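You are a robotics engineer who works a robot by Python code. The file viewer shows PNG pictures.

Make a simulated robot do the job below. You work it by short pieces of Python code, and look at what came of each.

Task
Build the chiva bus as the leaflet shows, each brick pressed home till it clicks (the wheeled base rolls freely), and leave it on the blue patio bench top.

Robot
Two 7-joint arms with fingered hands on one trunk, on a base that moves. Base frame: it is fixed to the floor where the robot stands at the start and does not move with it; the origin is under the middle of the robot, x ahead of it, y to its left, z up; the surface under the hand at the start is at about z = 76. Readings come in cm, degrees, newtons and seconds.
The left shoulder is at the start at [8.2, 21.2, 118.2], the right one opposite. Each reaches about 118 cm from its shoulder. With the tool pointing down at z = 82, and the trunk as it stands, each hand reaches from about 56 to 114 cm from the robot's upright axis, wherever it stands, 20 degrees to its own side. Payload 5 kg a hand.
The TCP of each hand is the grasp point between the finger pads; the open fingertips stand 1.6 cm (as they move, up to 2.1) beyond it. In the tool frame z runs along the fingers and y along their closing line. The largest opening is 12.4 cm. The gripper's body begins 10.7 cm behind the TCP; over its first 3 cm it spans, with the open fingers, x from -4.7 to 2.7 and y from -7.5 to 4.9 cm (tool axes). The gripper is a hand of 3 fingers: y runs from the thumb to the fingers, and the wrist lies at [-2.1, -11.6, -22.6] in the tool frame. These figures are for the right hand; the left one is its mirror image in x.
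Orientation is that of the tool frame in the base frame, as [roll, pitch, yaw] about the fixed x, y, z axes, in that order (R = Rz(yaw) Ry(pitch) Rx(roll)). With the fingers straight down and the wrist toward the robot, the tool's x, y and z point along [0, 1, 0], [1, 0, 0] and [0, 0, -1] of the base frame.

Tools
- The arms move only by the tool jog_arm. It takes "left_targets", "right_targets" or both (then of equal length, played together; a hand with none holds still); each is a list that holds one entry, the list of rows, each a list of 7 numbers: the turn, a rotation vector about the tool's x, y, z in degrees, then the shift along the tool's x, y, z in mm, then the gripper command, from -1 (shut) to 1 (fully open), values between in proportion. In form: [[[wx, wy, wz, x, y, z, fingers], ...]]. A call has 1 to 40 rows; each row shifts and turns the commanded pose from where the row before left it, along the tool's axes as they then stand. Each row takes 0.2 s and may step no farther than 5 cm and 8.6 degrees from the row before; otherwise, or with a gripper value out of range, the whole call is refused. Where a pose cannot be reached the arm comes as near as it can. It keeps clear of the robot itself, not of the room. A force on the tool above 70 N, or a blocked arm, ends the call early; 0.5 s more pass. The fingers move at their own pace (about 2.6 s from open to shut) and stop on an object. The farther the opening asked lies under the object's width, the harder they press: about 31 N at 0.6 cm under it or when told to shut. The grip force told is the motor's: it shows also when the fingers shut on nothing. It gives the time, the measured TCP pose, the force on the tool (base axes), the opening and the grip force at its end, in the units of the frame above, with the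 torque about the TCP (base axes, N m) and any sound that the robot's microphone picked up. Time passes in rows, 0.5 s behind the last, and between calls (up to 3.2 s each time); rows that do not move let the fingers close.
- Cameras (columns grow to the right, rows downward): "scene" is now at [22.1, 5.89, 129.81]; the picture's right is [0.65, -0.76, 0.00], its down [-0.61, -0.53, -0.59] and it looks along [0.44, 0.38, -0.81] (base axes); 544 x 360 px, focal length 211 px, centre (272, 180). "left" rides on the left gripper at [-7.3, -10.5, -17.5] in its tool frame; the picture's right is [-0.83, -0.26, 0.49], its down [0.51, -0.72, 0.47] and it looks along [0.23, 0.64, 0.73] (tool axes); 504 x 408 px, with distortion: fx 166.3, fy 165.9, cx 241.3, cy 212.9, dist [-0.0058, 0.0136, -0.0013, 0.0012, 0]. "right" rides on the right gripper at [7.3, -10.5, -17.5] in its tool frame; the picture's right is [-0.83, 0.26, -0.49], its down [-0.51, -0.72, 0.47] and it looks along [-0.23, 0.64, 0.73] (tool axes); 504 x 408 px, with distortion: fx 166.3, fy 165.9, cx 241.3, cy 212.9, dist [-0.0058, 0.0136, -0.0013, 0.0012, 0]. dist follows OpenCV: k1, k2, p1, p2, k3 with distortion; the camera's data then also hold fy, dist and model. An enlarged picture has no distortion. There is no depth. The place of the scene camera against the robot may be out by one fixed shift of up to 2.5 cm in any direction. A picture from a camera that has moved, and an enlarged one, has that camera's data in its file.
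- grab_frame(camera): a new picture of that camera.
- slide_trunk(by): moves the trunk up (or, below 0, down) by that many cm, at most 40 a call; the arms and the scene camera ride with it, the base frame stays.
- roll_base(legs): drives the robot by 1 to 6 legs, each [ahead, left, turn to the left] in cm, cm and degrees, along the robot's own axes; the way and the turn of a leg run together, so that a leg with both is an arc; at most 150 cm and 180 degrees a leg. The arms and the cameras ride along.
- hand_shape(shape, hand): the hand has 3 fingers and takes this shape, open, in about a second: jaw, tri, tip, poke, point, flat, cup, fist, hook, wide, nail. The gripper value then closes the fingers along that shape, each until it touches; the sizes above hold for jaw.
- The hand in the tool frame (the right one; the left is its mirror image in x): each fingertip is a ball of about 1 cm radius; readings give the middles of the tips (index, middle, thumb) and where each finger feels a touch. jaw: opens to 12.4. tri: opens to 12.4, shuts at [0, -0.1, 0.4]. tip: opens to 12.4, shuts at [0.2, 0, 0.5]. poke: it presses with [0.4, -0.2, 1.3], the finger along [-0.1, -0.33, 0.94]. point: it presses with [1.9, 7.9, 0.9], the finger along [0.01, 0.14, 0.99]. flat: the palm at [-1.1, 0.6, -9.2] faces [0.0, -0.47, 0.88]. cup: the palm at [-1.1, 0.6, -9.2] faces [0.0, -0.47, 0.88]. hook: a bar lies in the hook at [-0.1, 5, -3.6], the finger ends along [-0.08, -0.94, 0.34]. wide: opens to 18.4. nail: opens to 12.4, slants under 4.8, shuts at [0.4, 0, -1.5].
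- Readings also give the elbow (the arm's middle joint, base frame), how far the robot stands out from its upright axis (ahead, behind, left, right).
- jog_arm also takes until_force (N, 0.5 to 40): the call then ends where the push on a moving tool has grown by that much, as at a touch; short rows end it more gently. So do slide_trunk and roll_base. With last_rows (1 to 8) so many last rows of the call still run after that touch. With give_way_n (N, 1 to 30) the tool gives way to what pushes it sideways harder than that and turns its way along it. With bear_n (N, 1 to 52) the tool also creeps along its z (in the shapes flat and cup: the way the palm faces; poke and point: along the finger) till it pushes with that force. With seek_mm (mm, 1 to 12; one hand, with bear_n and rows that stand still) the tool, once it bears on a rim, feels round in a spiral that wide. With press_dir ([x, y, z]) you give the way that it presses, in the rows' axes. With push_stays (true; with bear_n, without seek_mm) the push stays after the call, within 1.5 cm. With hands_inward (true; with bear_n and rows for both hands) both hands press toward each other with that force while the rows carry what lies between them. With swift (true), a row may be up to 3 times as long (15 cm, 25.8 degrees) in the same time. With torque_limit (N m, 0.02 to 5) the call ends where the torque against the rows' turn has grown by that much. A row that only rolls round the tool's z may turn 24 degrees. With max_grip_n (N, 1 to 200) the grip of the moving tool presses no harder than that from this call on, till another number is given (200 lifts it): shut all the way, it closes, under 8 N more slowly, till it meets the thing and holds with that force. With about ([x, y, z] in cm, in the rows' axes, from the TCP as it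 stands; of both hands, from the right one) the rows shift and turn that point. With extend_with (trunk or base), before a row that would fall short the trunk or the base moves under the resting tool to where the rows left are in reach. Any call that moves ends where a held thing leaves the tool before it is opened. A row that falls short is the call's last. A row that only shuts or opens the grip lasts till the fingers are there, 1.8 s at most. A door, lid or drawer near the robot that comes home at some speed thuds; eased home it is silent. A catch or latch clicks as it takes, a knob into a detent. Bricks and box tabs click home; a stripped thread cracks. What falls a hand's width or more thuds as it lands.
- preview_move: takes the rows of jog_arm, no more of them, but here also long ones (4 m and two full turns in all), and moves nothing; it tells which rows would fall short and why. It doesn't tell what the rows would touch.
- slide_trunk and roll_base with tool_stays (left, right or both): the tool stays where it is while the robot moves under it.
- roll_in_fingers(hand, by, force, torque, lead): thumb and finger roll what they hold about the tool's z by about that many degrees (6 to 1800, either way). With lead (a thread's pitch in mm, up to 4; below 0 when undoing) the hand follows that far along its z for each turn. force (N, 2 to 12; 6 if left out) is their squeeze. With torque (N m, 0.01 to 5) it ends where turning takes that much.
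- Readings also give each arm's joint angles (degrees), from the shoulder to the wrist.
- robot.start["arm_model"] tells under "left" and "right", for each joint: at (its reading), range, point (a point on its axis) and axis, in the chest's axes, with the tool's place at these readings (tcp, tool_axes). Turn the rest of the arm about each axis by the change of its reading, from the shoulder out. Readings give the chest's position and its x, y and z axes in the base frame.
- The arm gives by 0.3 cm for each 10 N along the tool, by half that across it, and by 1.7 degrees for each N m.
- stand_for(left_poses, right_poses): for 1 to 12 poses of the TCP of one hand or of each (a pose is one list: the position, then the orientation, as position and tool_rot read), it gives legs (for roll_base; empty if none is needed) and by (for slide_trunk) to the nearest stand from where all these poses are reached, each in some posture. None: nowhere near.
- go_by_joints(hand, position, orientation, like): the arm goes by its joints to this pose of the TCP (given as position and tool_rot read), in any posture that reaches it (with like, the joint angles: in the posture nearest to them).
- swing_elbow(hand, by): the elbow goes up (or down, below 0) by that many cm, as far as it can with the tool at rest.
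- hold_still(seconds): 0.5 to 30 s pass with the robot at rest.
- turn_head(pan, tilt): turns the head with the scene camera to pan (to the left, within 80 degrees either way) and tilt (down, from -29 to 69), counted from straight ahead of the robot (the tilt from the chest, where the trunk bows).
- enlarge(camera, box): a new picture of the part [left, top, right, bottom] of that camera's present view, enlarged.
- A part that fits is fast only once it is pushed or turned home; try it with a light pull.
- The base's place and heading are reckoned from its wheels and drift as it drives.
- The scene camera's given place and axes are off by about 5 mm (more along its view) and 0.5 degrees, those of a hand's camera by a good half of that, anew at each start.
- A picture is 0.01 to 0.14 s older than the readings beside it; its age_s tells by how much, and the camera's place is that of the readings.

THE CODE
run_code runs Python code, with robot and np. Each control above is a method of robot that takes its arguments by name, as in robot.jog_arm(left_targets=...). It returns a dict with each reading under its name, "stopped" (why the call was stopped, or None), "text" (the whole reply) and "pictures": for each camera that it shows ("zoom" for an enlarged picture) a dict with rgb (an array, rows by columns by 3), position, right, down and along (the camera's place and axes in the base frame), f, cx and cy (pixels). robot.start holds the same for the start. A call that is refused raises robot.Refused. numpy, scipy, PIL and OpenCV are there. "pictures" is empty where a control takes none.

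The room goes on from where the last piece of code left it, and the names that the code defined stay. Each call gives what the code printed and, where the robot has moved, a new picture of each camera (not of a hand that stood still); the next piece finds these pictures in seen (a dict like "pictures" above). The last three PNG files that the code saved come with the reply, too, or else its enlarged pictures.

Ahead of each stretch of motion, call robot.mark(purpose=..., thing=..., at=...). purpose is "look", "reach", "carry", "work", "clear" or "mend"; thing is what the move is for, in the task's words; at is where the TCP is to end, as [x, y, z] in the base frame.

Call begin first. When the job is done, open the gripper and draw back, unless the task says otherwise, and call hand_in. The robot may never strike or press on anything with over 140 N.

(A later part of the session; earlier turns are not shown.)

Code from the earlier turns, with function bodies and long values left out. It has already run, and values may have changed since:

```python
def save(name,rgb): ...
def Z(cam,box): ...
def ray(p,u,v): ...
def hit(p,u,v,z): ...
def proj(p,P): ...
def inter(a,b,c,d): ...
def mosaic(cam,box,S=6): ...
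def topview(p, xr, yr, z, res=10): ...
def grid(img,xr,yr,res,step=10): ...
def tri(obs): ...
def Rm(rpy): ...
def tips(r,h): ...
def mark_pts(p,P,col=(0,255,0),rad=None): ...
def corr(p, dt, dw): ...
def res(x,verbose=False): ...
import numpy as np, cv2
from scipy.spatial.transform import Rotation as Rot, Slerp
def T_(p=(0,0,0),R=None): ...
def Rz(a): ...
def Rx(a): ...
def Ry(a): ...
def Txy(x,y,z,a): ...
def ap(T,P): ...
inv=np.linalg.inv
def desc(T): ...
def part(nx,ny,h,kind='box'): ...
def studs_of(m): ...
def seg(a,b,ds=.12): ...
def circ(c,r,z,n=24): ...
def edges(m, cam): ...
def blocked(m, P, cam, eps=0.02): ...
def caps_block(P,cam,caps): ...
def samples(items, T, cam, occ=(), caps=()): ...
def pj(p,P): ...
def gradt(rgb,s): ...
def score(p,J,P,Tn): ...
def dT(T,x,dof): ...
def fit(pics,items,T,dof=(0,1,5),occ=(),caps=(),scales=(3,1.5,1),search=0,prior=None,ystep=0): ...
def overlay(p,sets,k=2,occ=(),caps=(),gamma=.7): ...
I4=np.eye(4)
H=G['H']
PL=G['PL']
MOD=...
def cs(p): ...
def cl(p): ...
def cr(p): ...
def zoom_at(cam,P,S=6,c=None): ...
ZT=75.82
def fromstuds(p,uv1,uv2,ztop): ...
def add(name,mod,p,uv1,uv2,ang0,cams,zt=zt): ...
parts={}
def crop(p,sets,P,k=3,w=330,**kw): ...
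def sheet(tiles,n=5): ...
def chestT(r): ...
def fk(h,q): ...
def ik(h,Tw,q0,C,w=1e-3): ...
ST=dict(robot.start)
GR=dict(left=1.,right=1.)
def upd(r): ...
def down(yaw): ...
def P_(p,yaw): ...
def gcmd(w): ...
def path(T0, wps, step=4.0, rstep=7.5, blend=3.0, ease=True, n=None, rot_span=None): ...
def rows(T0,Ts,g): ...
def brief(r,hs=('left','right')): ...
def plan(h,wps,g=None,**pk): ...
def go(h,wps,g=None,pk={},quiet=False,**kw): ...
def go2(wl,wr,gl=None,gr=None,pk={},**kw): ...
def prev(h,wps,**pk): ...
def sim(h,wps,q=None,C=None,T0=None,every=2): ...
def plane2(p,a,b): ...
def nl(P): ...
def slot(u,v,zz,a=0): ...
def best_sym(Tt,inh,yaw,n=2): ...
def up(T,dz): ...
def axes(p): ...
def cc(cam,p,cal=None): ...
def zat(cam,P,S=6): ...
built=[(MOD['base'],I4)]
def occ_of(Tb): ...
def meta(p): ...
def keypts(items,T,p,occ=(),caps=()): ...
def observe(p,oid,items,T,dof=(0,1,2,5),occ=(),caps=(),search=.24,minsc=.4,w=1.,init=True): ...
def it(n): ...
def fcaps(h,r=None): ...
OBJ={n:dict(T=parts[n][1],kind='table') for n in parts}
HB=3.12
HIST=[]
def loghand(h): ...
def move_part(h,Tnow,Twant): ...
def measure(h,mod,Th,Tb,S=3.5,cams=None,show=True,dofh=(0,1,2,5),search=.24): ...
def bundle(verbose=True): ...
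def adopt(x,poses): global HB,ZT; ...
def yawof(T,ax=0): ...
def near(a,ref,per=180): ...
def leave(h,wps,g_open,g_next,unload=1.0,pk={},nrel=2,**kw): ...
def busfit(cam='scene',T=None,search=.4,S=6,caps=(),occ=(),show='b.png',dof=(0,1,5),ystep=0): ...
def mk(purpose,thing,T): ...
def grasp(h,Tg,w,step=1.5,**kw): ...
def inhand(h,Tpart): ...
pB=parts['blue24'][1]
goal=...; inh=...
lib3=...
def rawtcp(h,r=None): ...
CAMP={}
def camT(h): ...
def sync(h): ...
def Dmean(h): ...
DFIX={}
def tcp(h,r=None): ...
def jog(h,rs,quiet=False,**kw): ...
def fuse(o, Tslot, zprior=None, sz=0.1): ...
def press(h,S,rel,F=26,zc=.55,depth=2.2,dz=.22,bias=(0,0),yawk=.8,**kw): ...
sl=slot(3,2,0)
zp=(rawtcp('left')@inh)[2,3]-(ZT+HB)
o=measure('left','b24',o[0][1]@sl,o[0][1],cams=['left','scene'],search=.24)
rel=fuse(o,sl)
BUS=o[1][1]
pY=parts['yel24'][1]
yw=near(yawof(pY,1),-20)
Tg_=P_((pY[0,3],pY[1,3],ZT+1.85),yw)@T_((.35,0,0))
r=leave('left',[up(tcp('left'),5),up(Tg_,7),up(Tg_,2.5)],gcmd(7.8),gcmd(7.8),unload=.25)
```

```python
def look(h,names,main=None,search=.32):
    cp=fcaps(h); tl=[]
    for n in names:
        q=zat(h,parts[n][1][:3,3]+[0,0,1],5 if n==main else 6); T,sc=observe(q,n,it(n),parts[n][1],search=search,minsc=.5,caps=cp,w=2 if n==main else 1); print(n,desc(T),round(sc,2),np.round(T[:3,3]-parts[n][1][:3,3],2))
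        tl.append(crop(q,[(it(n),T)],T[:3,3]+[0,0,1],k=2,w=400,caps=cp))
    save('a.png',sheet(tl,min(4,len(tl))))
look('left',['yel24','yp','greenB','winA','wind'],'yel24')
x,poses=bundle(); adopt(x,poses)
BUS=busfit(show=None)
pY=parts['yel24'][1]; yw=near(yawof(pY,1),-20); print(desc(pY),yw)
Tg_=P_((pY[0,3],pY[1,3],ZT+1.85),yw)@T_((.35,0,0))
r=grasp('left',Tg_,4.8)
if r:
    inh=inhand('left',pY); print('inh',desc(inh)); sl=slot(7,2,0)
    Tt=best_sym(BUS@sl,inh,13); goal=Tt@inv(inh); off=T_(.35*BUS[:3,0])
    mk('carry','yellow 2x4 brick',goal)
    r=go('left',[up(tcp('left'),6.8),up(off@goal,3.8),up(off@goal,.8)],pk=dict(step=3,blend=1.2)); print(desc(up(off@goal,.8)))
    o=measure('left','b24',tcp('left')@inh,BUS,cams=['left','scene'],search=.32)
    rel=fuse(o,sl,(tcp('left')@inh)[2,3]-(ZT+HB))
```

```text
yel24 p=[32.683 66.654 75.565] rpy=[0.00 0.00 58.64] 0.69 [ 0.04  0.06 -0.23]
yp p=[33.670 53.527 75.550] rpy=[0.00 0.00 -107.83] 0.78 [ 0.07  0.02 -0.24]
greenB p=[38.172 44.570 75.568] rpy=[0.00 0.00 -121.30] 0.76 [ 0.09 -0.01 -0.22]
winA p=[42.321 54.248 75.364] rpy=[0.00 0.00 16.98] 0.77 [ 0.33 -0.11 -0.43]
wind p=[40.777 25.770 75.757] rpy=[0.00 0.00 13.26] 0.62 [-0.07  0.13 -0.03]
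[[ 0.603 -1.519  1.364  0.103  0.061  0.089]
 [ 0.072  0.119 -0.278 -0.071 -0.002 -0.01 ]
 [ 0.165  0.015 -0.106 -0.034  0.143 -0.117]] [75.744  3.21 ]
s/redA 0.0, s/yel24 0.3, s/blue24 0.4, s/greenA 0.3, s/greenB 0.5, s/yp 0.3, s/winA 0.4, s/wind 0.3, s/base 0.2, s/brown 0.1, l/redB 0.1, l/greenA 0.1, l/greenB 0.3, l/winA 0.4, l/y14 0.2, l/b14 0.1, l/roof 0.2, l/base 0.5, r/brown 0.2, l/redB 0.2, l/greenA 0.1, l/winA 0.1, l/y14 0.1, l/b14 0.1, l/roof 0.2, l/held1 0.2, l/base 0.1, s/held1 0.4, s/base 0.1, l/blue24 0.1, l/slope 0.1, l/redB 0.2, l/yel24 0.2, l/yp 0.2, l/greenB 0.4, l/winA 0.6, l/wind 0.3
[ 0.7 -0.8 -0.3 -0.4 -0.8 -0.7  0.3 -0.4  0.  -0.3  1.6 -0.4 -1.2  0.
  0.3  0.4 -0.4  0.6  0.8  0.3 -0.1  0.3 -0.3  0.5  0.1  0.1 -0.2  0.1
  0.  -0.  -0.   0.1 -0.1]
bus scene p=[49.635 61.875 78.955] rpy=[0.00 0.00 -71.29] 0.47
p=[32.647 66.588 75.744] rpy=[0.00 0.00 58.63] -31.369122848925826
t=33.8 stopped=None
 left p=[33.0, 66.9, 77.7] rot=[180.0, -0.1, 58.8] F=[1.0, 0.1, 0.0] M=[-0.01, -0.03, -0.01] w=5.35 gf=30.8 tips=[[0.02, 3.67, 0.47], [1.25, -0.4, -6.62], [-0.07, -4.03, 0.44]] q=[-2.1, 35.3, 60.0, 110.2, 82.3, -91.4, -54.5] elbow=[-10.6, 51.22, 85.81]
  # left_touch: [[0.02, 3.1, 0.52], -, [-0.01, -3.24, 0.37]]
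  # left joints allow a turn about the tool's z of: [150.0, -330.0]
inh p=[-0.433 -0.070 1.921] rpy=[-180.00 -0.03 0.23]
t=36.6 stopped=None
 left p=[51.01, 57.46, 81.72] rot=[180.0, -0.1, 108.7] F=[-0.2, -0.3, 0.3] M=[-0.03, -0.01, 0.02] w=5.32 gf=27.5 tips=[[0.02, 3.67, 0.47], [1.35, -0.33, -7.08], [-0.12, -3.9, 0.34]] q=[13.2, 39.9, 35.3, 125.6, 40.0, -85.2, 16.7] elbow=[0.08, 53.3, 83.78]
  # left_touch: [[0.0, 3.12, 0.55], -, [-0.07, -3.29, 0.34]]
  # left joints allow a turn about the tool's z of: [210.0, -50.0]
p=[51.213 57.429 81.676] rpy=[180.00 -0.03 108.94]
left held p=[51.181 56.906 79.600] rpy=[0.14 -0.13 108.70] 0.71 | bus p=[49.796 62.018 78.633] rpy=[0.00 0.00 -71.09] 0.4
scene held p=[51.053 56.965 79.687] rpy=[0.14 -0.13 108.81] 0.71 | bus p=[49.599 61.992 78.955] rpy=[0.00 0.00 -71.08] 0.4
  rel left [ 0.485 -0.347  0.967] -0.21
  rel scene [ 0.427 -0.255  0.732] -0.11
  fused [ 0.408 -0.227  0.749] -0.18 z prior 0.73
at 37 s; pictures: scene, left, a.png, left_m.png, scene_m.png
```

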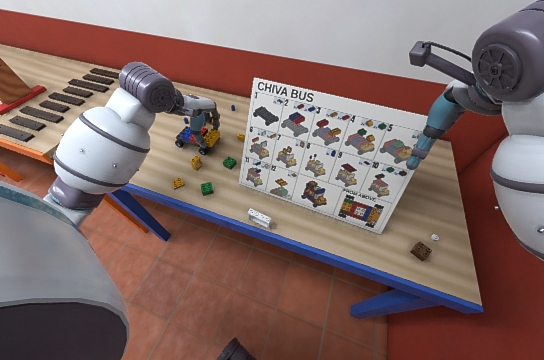

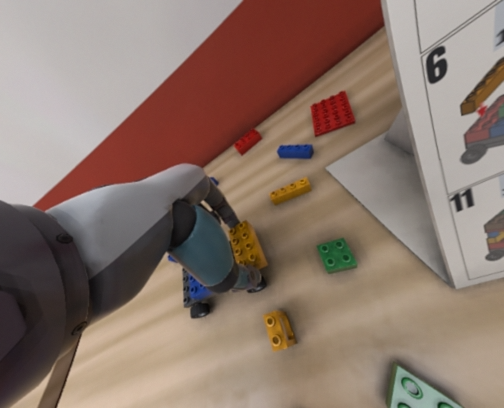

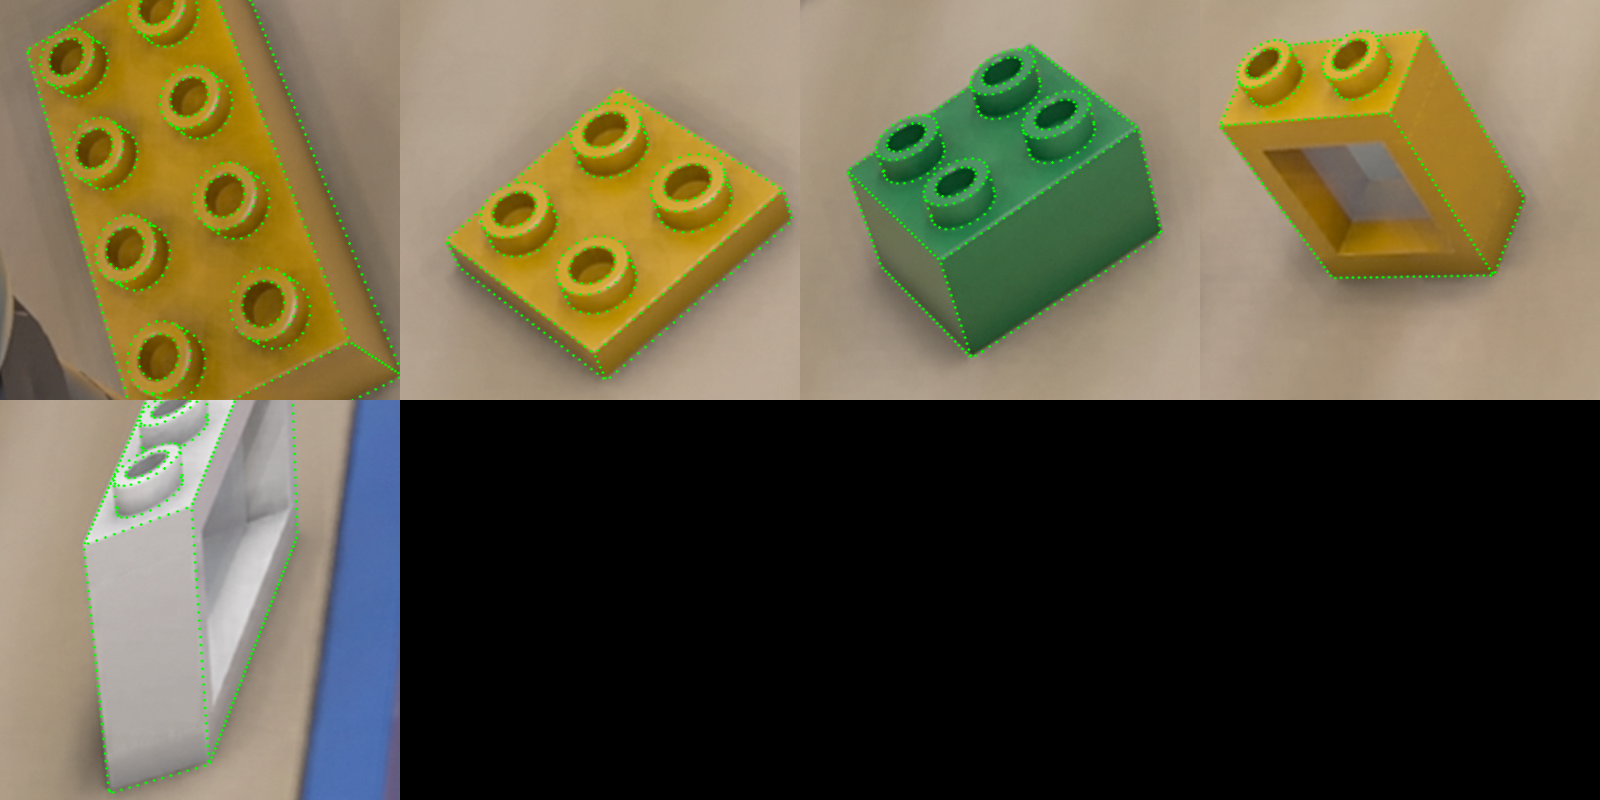

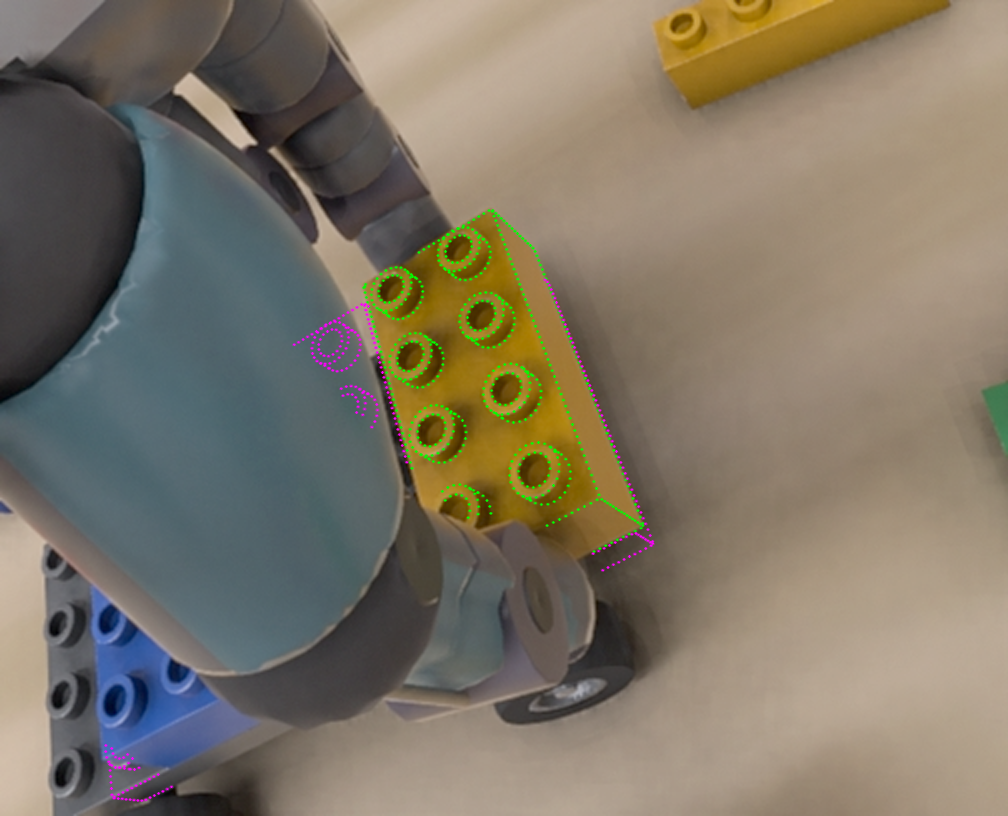

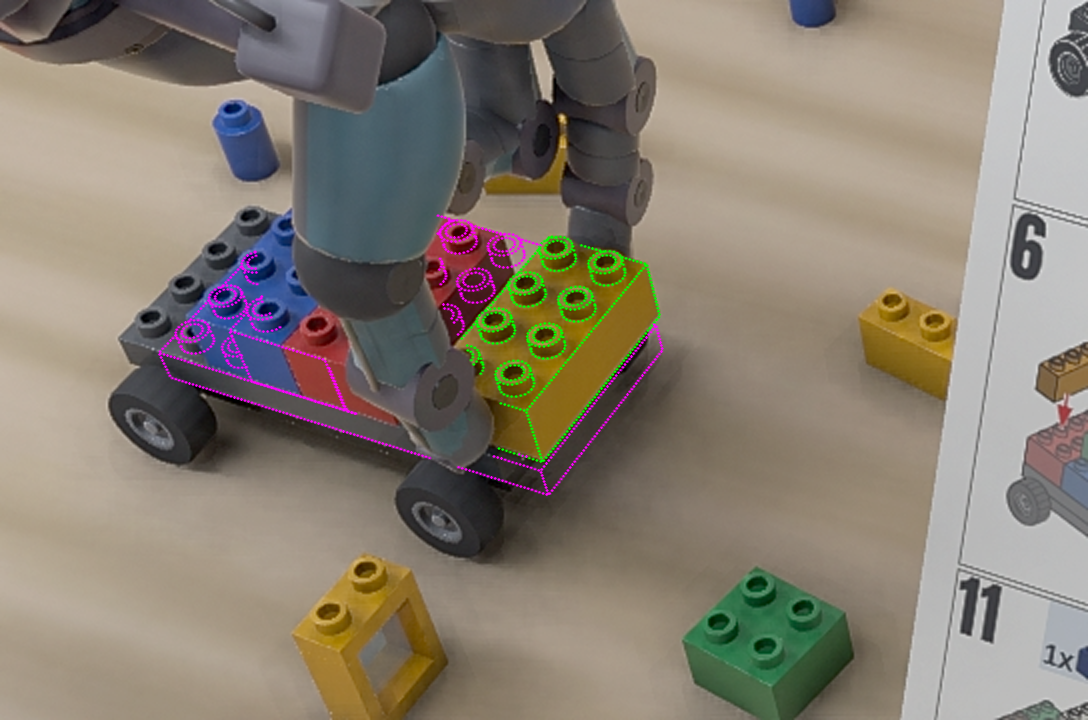

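```python
def fcaps(h,r=None):
    r=r or ST; T=tcp(h); t=np.array(r[h+'_fingertips']); s=1 if h=='left' else -1
    k=np.array([0,t[2][1]*.5-3.0,-6])
    c=[(t[0],t[0]+[0,.5,-2.5],1.05),(t[0]+[0,.5,-2.5],t[0]+[-.3*s,0,-6],1.2),(t[2],t[2]+[0,-1.0,-2.2],1.2),(t[2]+[0,-1.0,-2.2],k,1.3),(k,np.array([0,-3.6,-10.]),1.7)]
    return [(ap(T,a),ap(T,b),r_) for a,b,r_ in c]
def bussearch(z,T,caps=(),occ=(),du=3.3,dv=.6,dy=6):
    J=gradt(z['rgb'],2.5); P,Tn=samples(built,T,z['position'],(),caps); P,Tn=P[::3],Tn[::3]; c=[]
    for a in np.arange(-dy,dy+.1,2):
        for u in np.arange(-du,du+.01,.12):
            for v in np.arange(-dv,dv+.01,.12):
                Q=T@Txy(u,v,0,a); c.append((score(z,J,ap(Q,P),Tn@Q[:3,:3].T),u,v,a))
    c.sort(reverse=True); cand=[]
    for s_,u,v,a in c:
        if all(np.hypot(u-k[0],v-k[1])>.5 for k in cand): cand.append((u,v,a))
        if len(cand)==4: break
    out=[fit([z],built,T@Txy(u,v,0,a),caps=caps,occ=occ,scales=(2,1)) for u,v,a in cand]
    out.sort(key=lambda t:-t[1]); print('bus',desc(out[0][0]),[round(t[1],2) for t in out]); return out[0]
def busfit(cam='scene',T=None,S=6,caps=(),occ=(),show='b.png',**kw):
    T=(BUS if T is None else T).copy(); T[2,3]=ZT+HB
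    z=zat(cam,T[:3,3]+[0,0,2],S); T,sc=bussearch(z,T,caps,occ,**kw)
    if show: save(show,overlay(z,[(built,T)],caps=caps,occ=occ))
    return T
def measure(h,mod,Th,Tb,S=3.5,cams=None,show=True,search=.24,aim=None):
    cp=fcaps(h); item=[(MOD[mod],I4)]; out=[]; rnd=MOD[mod]['kind']=='round'
    for cam in cams or [h,'scene']:
        c=Th[:3,3]*.6+Tb[:3,3]*.4+[0,0,1] if aim is None else aim
        z=zat(cam,c,S if cam!='scene' else 6)
        T1,s1=fit([z],item,Th,caps=cp,search=search,scales=(3,1.5,1),dof=(0,1) if rnd else (0,1,5))
        if cam!='scene' and not rnd: T1,s1=fit([z],item,T1,dof=(0,1,2,5),caps=cp,scales=(1.5,1))
        oc=[(MOD[mod],T1)]
        T2,s2=fit([z],built,Tb,caps=cp,occ=oc,search=search,scales=(3,1.5,1))
        if cam!='scene': T2,s2=fit([z],built,T2,dof=(0,1,2,5),caps=cp,occ=oc,scales=(1.5,1))
        print(cam,'held',desc(T1),round(s1,2),'| bus',desc(T2),round(s2,2))
        if show: save(cam+'_m.png',overlay(z,[(item,T1),(built,T2)],occ=oc+occ_of(T2),caps=cp))
        out.append((T1,T2,z))
    return out
Th=o[1][0]
BUS=busfit(caps=fcaps('left'),occ=[(MOD['b24'],Th)],show=None)
o=measure('left','b24',Th,BUS,S=3); rel=fuse(o,sl,(tcp('left')@inh)[2,3]-(ZT+HB))
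```

```text
bus p=[49.120 63.339 78.955] rpy=[0.00 0.00 -71.49] [np.float64(0.74), np.float64(0.41), np.float64(0.34), np.float64(0.27)]
left held p=[51.163 56.891 79.646] rpy=[0.14 -0.13 108.78] 0.7 | bus p=[49.222 63.261 78.881] rpy=[0.00 0.00 -71.58] 0.57
scene held p=[51.069 56.972 79.687] rpy=[0.14 -0.13 108.75] 0.73 | bus p=[49.119 63.340 78.955] rpy=[0.00 0.00 -71.49] 0.74
  rel left [ 1.858 -0.171  0.764] 0.36
  rel scene [ 1.858 -0.172  0.732] 0.25
  fused [ 1.844 -0.152  0.726] 0.33 z prior 0.73
at 37 s; pictures: left_m.png, scene_m.png
```

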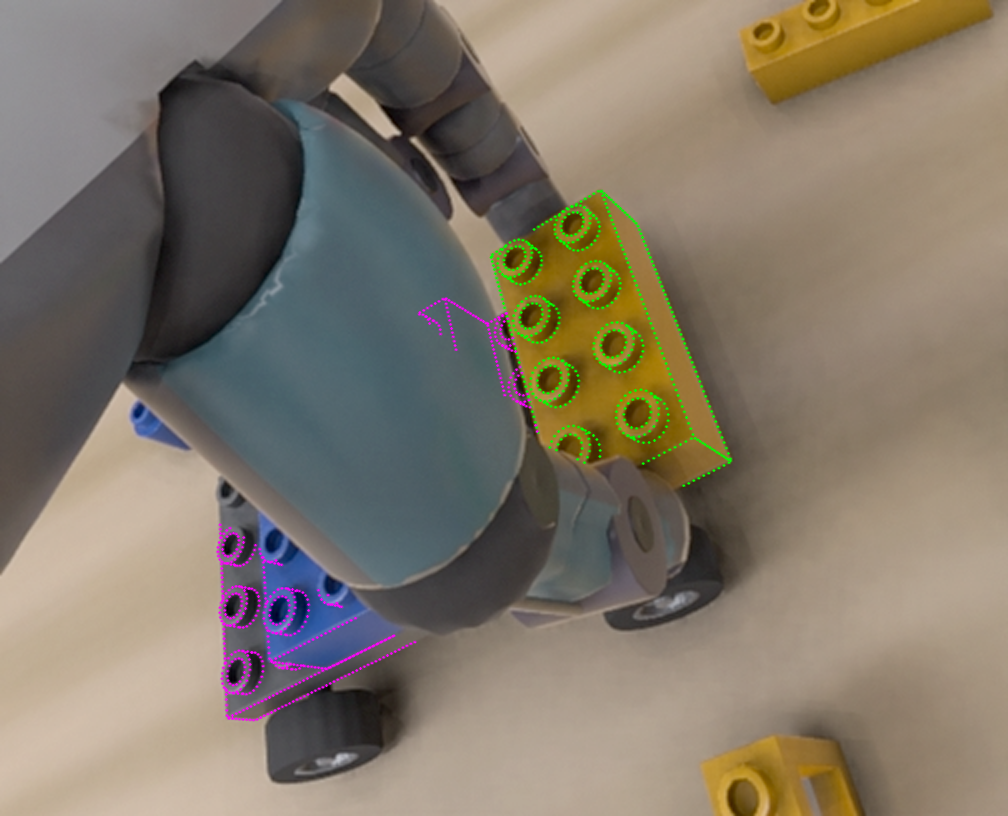

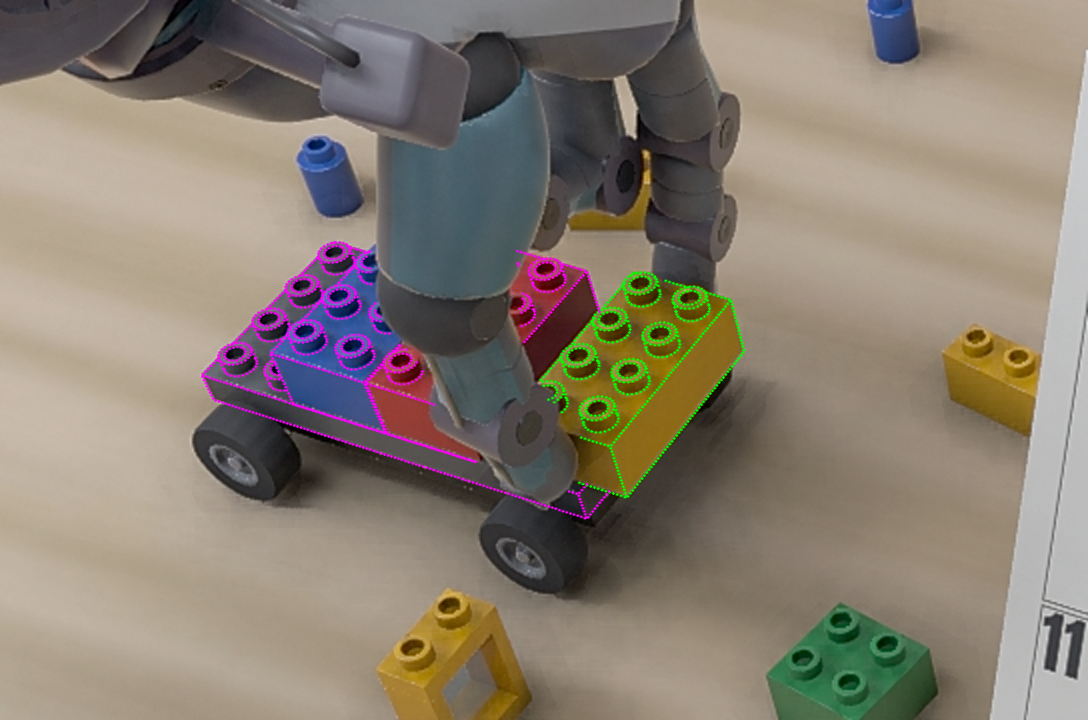

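```python
def press(h,S,rel,F=26,zc=.58,depth=2.2,dz=.22,bias=(0,0),yawk=.8,**kw):
    g0=tcp(h); Tn=S@rel; zc=min(zc,max(rel[2,3],.5))
    g1=S@Txy(bias[0],bias[1],zc,yawof(rel)*(1-yawk))@inv(Tn)@g0
    d=np.linalg.norm(g1[:3,3]-g0[:3,3])
    Ts=(path(g0,[g1],step=.45) if d>.5 else [g1])+[up(g1,-.03)]+[up(g1,-.03-dz*k) for k in range(1,int(depth/dz)+1)]
    return jog(h,rows(g0,Ts,GR[h]),until_force=F,**kw)
mk('work','yellow 2x4 brick',BUS@sl@inv(best_sym(BUS@sl,inh,13))@best_sym(BUS@sl,inh,13)@T_((0,0,1.9)))
r=press('left',o[1][1]@sl,rel)
o=measure('left','b24',o[1][1]@sl,o[1][1],S=3); rel=fuse(o,sl)
```

```text
t=40.7 stopped=stopped in row 17 (left hand): the force on the tool changed by as much as was asked; the commanded pose now lies on the row's line, as far along as the tool got
 left p=[50.65, 59.12, 80.89] rot=[179.9, 0.0, 108.7] F=[1.1, -0.2, 6.3] M=[-0.02, 0.0, 0.01] w=5.4 gf=30.9 tips=[[-0.06, 3.64, 0.52], [1.35, -0.33, -7.08], [0.05, -3.93, 0.27]] q=[12.2, 39.6, 36.7, 123.7, 40.8, -83.4, 14.8] elbow=[-0.89, 53.51, 83.66]
  # left_touch: [[0.02, 3.08, 0.51], -, [-0.04, -3.21, 0.33]]
  # left joints allow a turn about the tool's z of: [210.0, -60.0]
  # stopped in row 17 (left hand): the force on the tool changed by as much as was asked; the commanded pose now lies on the row's line, as far along as the tool got
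left held p=[50.783 58.701 79.038] rpy=[0.00 0.00 -71.56] 0.71 | bus p=[49.306 63.224 78.981] rpy=[0.00 0.00 -71.64] 0.56
scene held p=[50.798 58.810 78.955] rpy=[0.00 0.00 -71.59] 0.75 | bus p=[49.274 63.257 78.955] rpy=[0.00 0.00 -71.69] 0.72
  rel left [-0.041 -0.023  0.057] 0.08
  rel scene [-0.099  0.05   0.   ] 0.1
  fused [-0.034 -0.03   0.076] 0.08 z prior None
at 41 s; pictures: scene, left, left_m.png, scene_m.png
```

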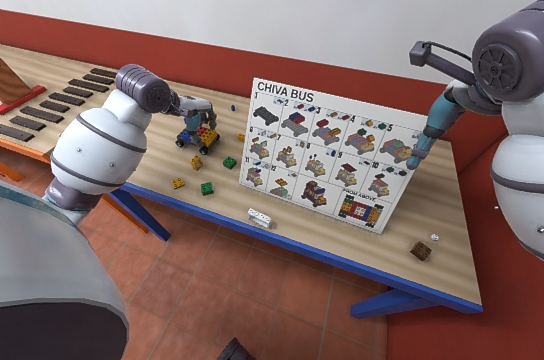

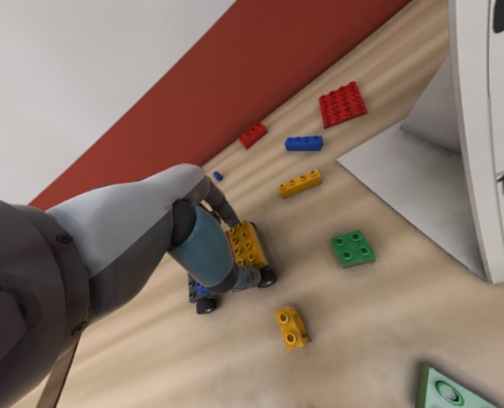

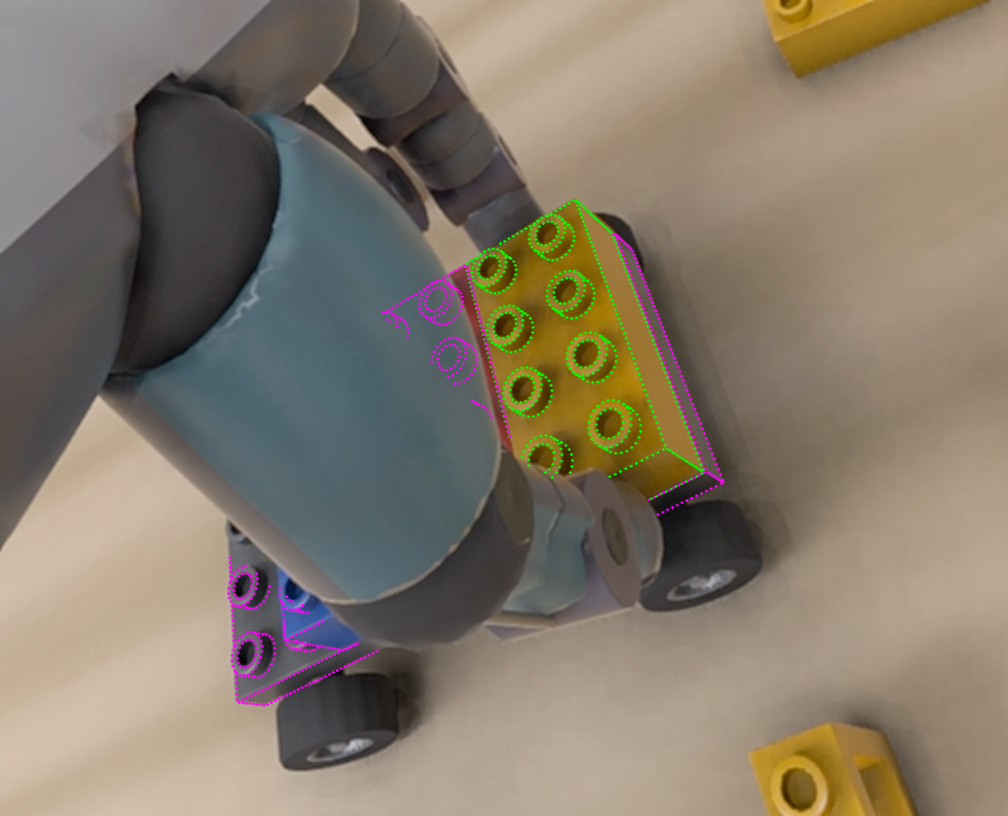

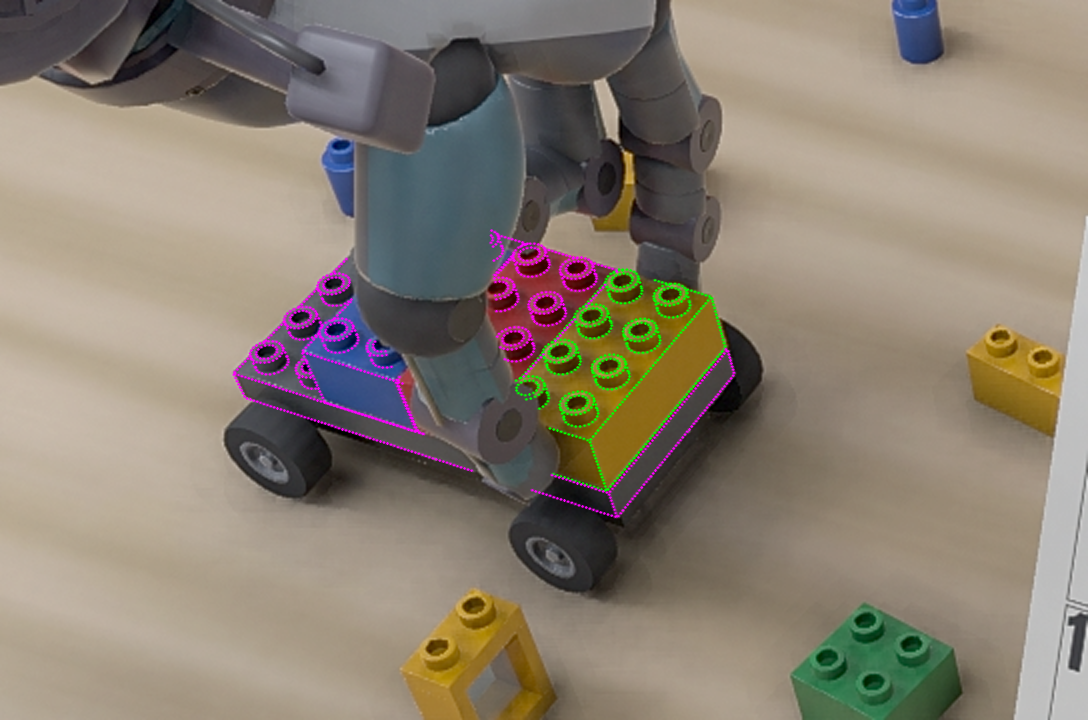

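```python
def push(h,F,depth=2.0,dz=.2,**kw):
    g0=tcp(h); return jog(h,rows(g0,[up(g0,-dz*k) for k in range(1,int(depth/dz)+1)],GR[h]),until_force=F,**kw)
r=push('left',28)
o=measure('left','b24',o[1][1]@sl,o[1][1],S=3,show=False); rel=fuse(o,sl)
```

```text
t=43.7 stopped=stopped in row 10 (left hand): the force on the tool changed by as much as was asked; the commanded pose now lies on the row's line, as far along as the tool got
 left p=[50.88, 59.21, 80.6] rot=[179.6, 0.1, 108.6] F=[2.9, 1.0, 3.3] M=[0.06, -0.1, -0.01] w=5.4 gf=31.0 tips=[[-0.03, 3.72, 0.48], [1.35, -0.33, -7.08], [0.05, -3.93, 0.27]] q=[12.2, 39.5, 36.4, 123.4, 40.6, -82.8, 14.6] elbow=[-0.16, 53.02, 83.94]
  # left_touch: [[-0.06, 3.07, 0.43], -, [0.06, -3.33, 0.26]]
  # left joints allow a turn about the tool's z of: [210.0, -60.0]
  # heard: click
  # stopped in row 10 (left hand): the force on the tool changed by as much as was asked; the commanded pose now lies on the row's line, as far along as the tool got
left held p=[51.045 58.681 78.995] rpy=[0.00 0.00 -71.91] 0.71 | bus p=[49.560 63.238 78.981] rpy=[0.00 0.00 -71.81] 0.58
scene held p=[50.893 58.762 78.955] rpy=[0.00 0.00 -71.66] 0.75 | bus p=[49.397 63.301 78.955] rpy=[0.00 0.00 -72.01] 0.71
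  rel left [-0.007 -0.012  0.013] -0.1
  rel scene [-0.02   0.021  0.   ] 0.35
  fused [-0.004 -0.012  0.021] 0.02 z prior None
at 44 s; pictures: scene, left, 333_zoom.png, 335_zoom.png
```

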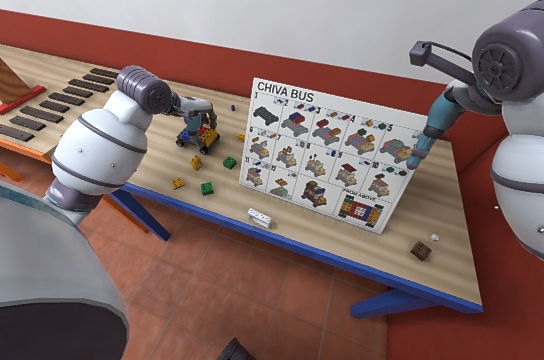

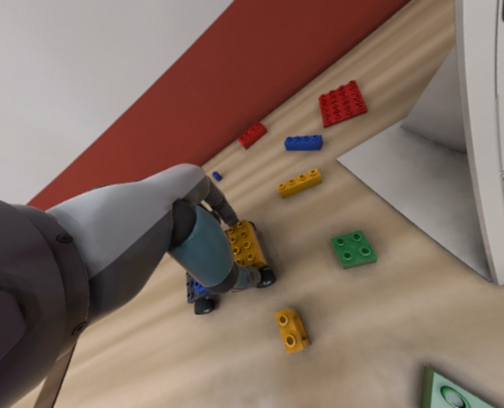

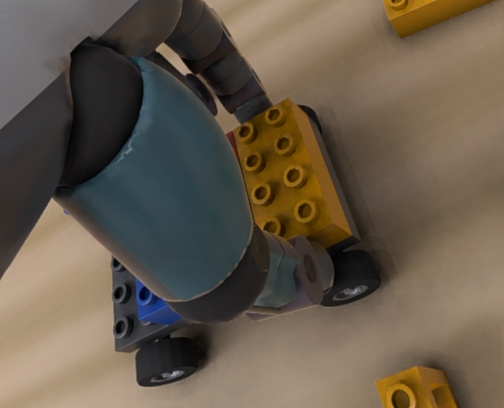

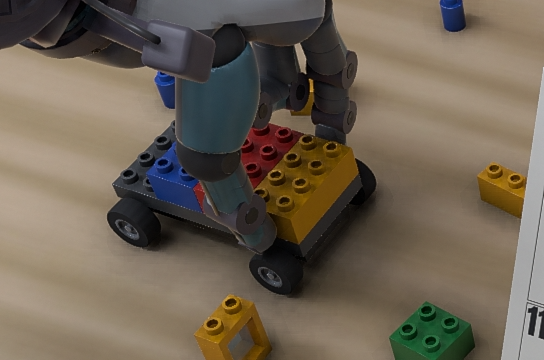

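```python
built.append((MOD['b24'],sl)); BUS=o[1][1]
def leave(h,wps,g_open,g_next,pk={},clear=2.5,**kw):
    T0=tcp(h); Ts=path(T0,wps,**pk); F=np.array(ST[h+'_force'])
    rs=[]
    if np.linalg.norm(F)>3: rs=rows(T0,[T_(F*[.025,.025,.04])@T0],GR[h])
    rs+=[[0,0,0,0,0,0,g_open]]
    g=np.full(len(Ts),g_next)
    for i,T in enumerate(Ts):
        if T[2,3]<T0[2,3]+clear and i<len(Ts)-2: g[i]=g_open
        else: break
    return jog(h,rs+rows(T0,Ts,g),**kw)
def pinch(p,yaw,lean=0,tilt=0,zt=.45): return T_(p,down(yaw)@Ry(lean)@Rx(tilt))@T_((0,0,-zt))
pR=parts['redB'][1]; yw=near(yawof(pR,1),-50); print(desc(pR),yw)
Tg_=pinch(pR[:3,3]+[0,0,1.42]-.35*down(yw)[:,0],yw,15)
mid=pinch((73,59,86),-35,8)
q=sim('left',[up(tcp('left'),5),mid],every=3); print(); sim('left',[up(Tg_,3),Tg_],q=q,T0=mid)
mk('reach','red 2x4 brick',Tg_)
r=leave('left',[up(tcp('left'),5.5),mid],gcmd(7.8),gcmd(7.8))
BUS=busfit(show=None)
```

```text
p=[79.556 58.732 75.744] rpy=[0.00 0.00 -152.74] -62.73673143256556
0 [50.9 59.1 82.6] e=0.00 [ 13.  41.  37. 124.  42. -85.  15.] elbow [ 0. 54. 84.] wrist [ 39.  57. 105.]
3 [57.7 59.1 85.9] e=0.00 [ 21.  49.  30. 116.  52. -81.   3.] elbow [ 6. 59. 88.] wrist [ 46.  60. 108.]
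6 [66.9 59.  86.2] e=0.00 [ 38.  55.  15. 101.  64. -77. -20.] elbow [15. 61. 92.] wrist [ 56.  63. 109.]
9 [73.  58.9 86.4] e=0.00 [ 53.  53.   4.  89.  69. -80. -39.] elbow [22. 60. 93.] wrist [ 63.  65. 109.]

0 [73.6 58.9 85.8] e=0.00 [ 54.  53.   3.  87.  70. -80. -43.] elbow [22. 59. 93.] wrist [ 64.  65. 108.]
2 [76.3 58.7 83.3] e=0.00 [ 58.  51.  -1.  80.  73. -80. -59.] elbow [25. 58. 93.] wrist [ 67.  66. 106.]
4 [78.9 58.5 80.3] e=0.00 [ 63.  48.  -5.  72.  76. -82. -76.] elbow [28. 56. 93.] wrist [ 70.  67. 103.]
6 [79.1 58.5 77.6] e=0.00 [ 63.  47.  -5.  70.  75. -80. -78.] elbow [28. 56. 92.] wrist [ 70.  67. 100.]
t=48.1 stopped=None
 left p=[72.87, 58.86, 86.27] rot=[-179.7, -7.7, 54.5] F=[0.0, 0.3, -0.5] M=[-0.02, 0.01, -0.01] w=7.66 gf=0.1 tips=[[-0.03, 4.93, 0.52], [1.35, -0.38, -5.65], [0.0, -5.02, 0.25]] q=[52.4, 55.8, 1.0, 89.0, 71.5, -77.9, -38.0] elbow=[21.19, 60.69, 94.5]
  # left joints allow a turn about the tool's z of: [150.0, -270.0]
bus p=[49.423 63.312 78.955] rpy=[0.00 0.00 -71.83] [np.float64(0.78), np.float64(0.53), np.float64(0.5), np.float64(0.35)]
at 48 s; pictures: scene, left, 340_zoom.png
```

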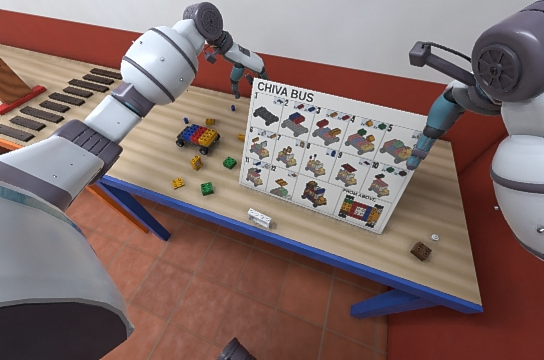

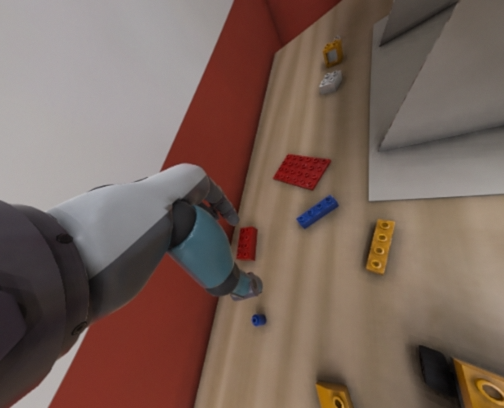

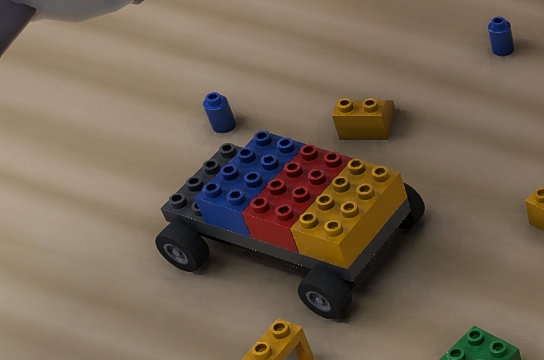

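```python
MB=cc('left',mosaic('left',[250,0,420,190],S=6)); save('b.png',MB['rgb'])
LB=cc('left',mosaic('left',[190,0,504,408],S=3))
xr=(40,115); yr=(-30,85)
save('c.png',grid(topview(LB,xr,yr,ZT,10),xr,yr,10))
look('left',['redB','roof','b14','y14'],'redB')
```

```text
redB p=[79.526 58.711 75.833] rpy=[0.00 0.00 -152.82] 0.71 [-0.03 -0.02  0.09]
roof p=[76.765 41.053 75.899] rpy=[0.00 0.00 -6.41] 0.73 [-0.09  0.    0.15]
b14 p=[69.680 48.766 75.852] rpy=[0.00 0.00 -32.17] 0.71 [-0.04 -0.01  0.11]
y14 p=[60.797 50.923 75.875] rpy=[0.00 0.00 7.47] 0.71 [-0.05 -0.01  0.13]
at 48 s; pictures: b.png, c.png, a.png
```

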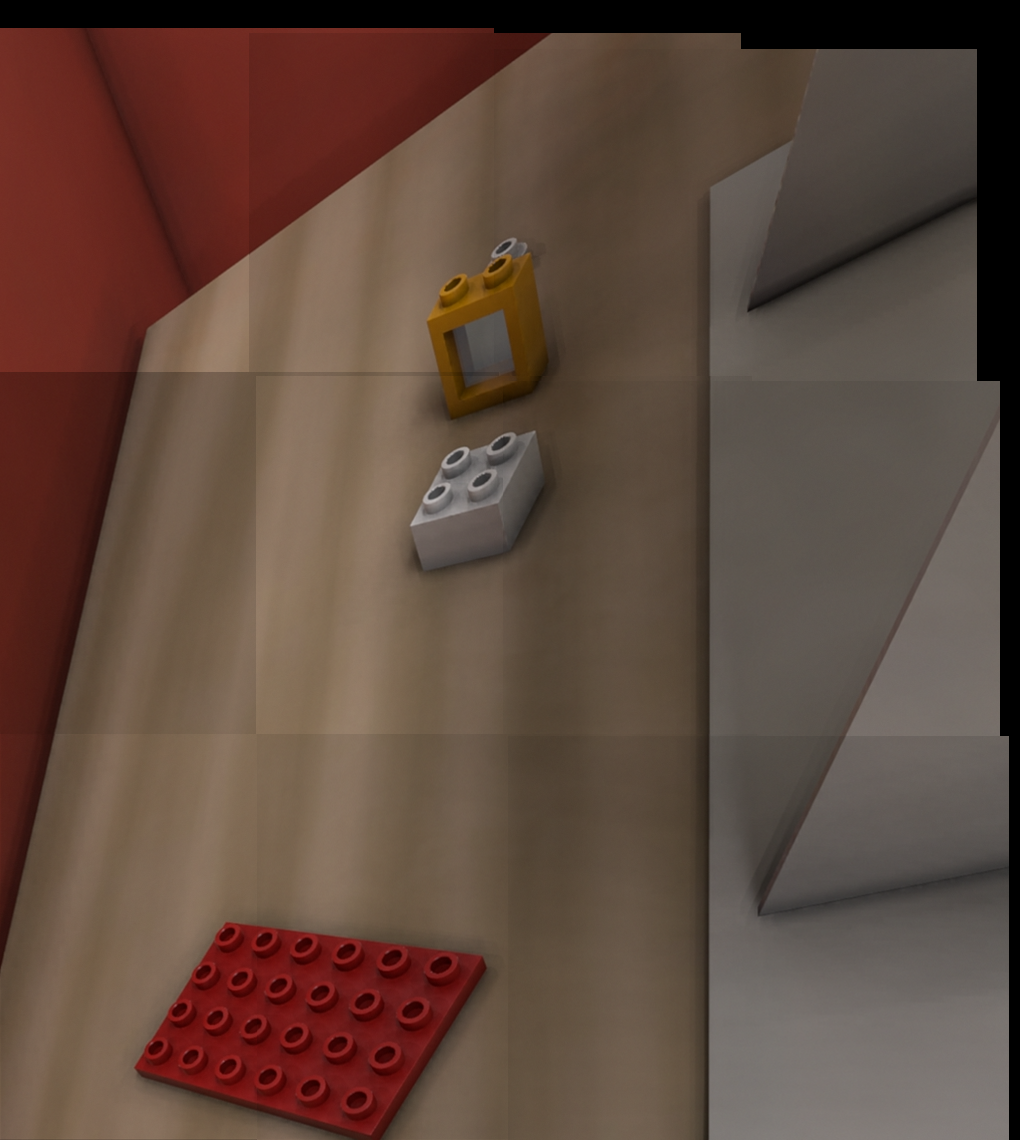

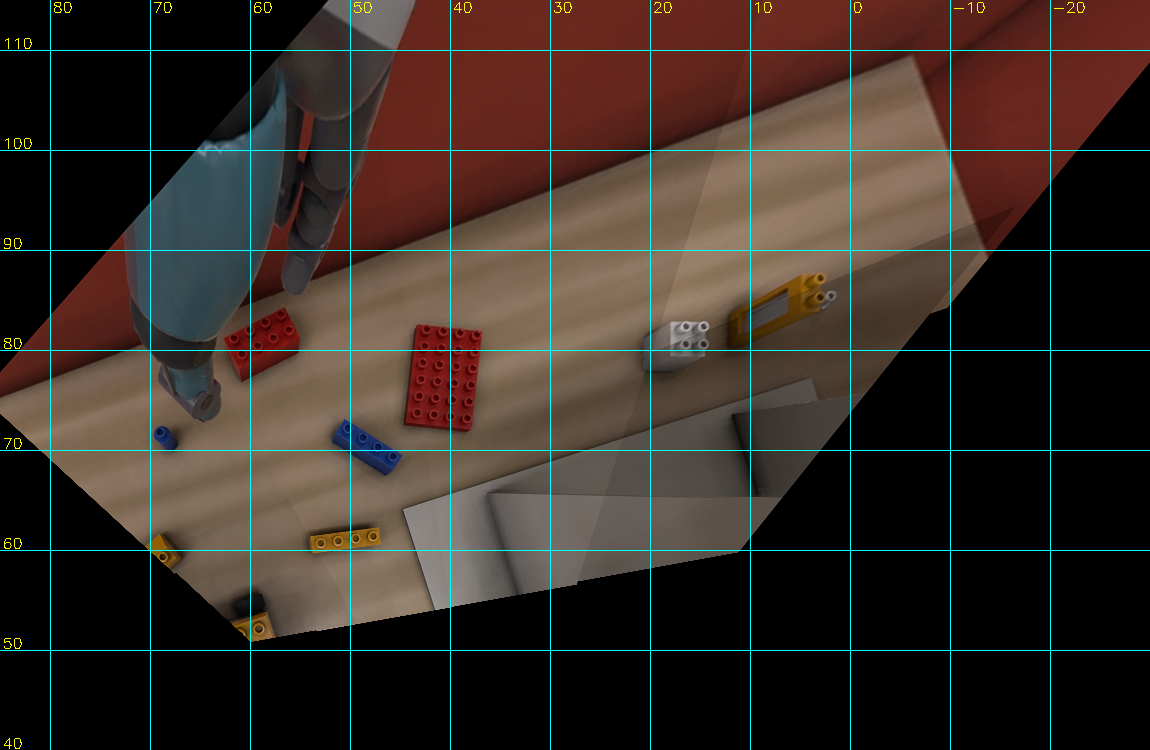

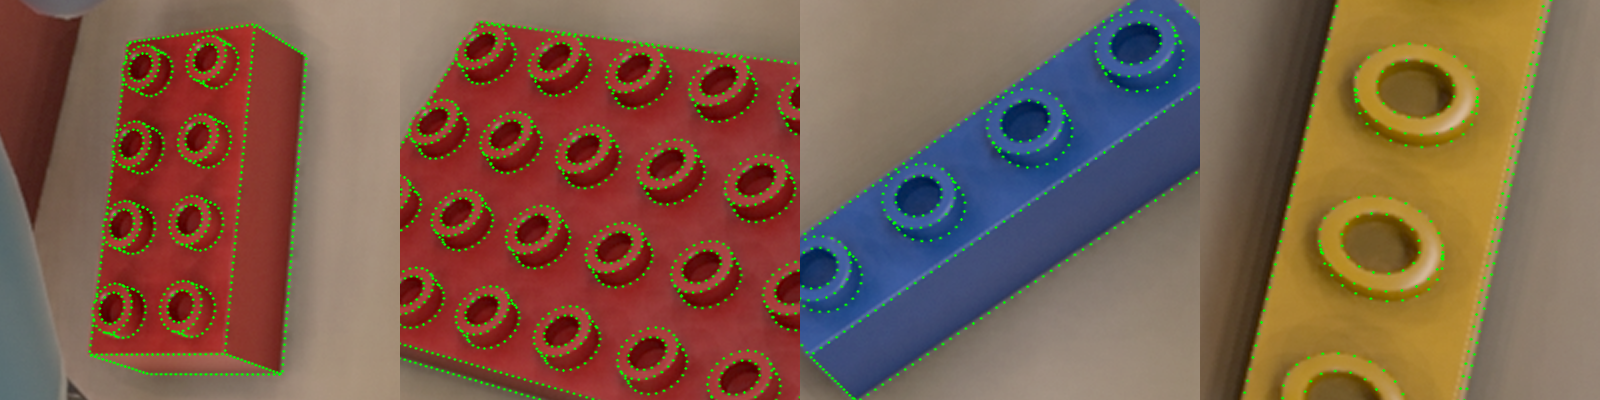

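```python
def newpart(name,mod,p,uv1,uv2,ang0,h):
    c,a=fromstuds(p,uv1,uv2,ZT+h+.44); T=Txy(c[0],c[1],ZT,a-ang0); parts[name]=[mod,T]; OBJ[name]=dict(T=T,kind='table')
newpart('white','b22',MB,(437,494),(503,443),45,H)
newpart('winB','win',MB,(453,285),(497,266),0,2*H)
newpart('rpB','rp',MB,(505,247),(505.1,247),0,PL)
look('left',['white','winB'])
x,poses=bundle(False); adopt(x,poses); print(np.round(x[:20],2))
for n in('white','winB','rpB'): print(n,desc(parts[n][1]),nl(parts[n][1][:3,3]))
pR=parts['redB'][1]; yw=near(yawof(pR,1),-50); print(desc(pR),yw)
Tg_=pinch(pR[:3,3]+[0,0,1.42]-.35*down(yw)[:,0],yw,15)
r=go('left',[up(Tg_,4),up(Tg_,2.2)],pk=dict(step=3),quiet=True)
r=grasp('left',Tg_,4.8)
inh=inhand('left',pR); print('inh',desc(inh))
```

```text
white p=[79.517 19.058 75.702] rpy=[0.00 0.00 179.22] 0.66 [ 0.09 -0.11 -0.04]
winB p=[81.934 11.377 75.679] rpy=[0.00 0.00 179.57] 0.66 [ 0.06 -0.14 -0.07]
[ 5.600e-01 -1.510e+00  1.370e+00  1.000e-01  8.000e-02  1.000e-01
  8.000e-02  1.500e-01 -2.500e-01 -5.000e-02  1.000e-02 -1.000e-02
  1.500e-01  2.000e-02 -1.300e-01 -5.000e-02  1.300e-01 -1.100e-01
  7.574e+01  3.210e+00]
white p=[79.428 19.261 75.738] rpy=[0.00 0.00 179.22] [ 81.1 -10.2]
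winB p=[81.805 11.671 75.738] rpy=[0.00 0.00 179.49] [ 80.6 -18.1]
rpB p=[84.313 4.071 75.744] rpy=[0.00 0.00 148.91] [ 80.3 -26.1]
p=[79.547 58.734 75.738] rpy=[0.00 0.00 -152.79] -62.79199628507024
t=52.0 stopped=None
 left p=[79.02, 58.51, 77.61] rot=[180.0, -14.8, 27.4] F=[0.0, 0.6, 2.7] M=[-0.06, -0.06, 0.0] w=5.61 gf=30.9 tips=[[0.03, 3.79, 0.48], [1.29, -0.46, -6.23], [0.03, -3.91, 0.34]] q=[62.5, 48.8, -7.7, 70.2, 77.9, -78.4, -77.5] elbow=[27.72, 56.55, 92.86]
  # left_touch: [[0.03, 3.32, 0.56], -, [-0.05, -3.24, 0.39]]
  # left joints allow a turn about the tool's z of: [110.0, -290.0]
inh p=[0.055 0.040 1.962] rpy=[-179.88 14.87 -179.74]
at 52 s; pictures: scene, left, a.png
```

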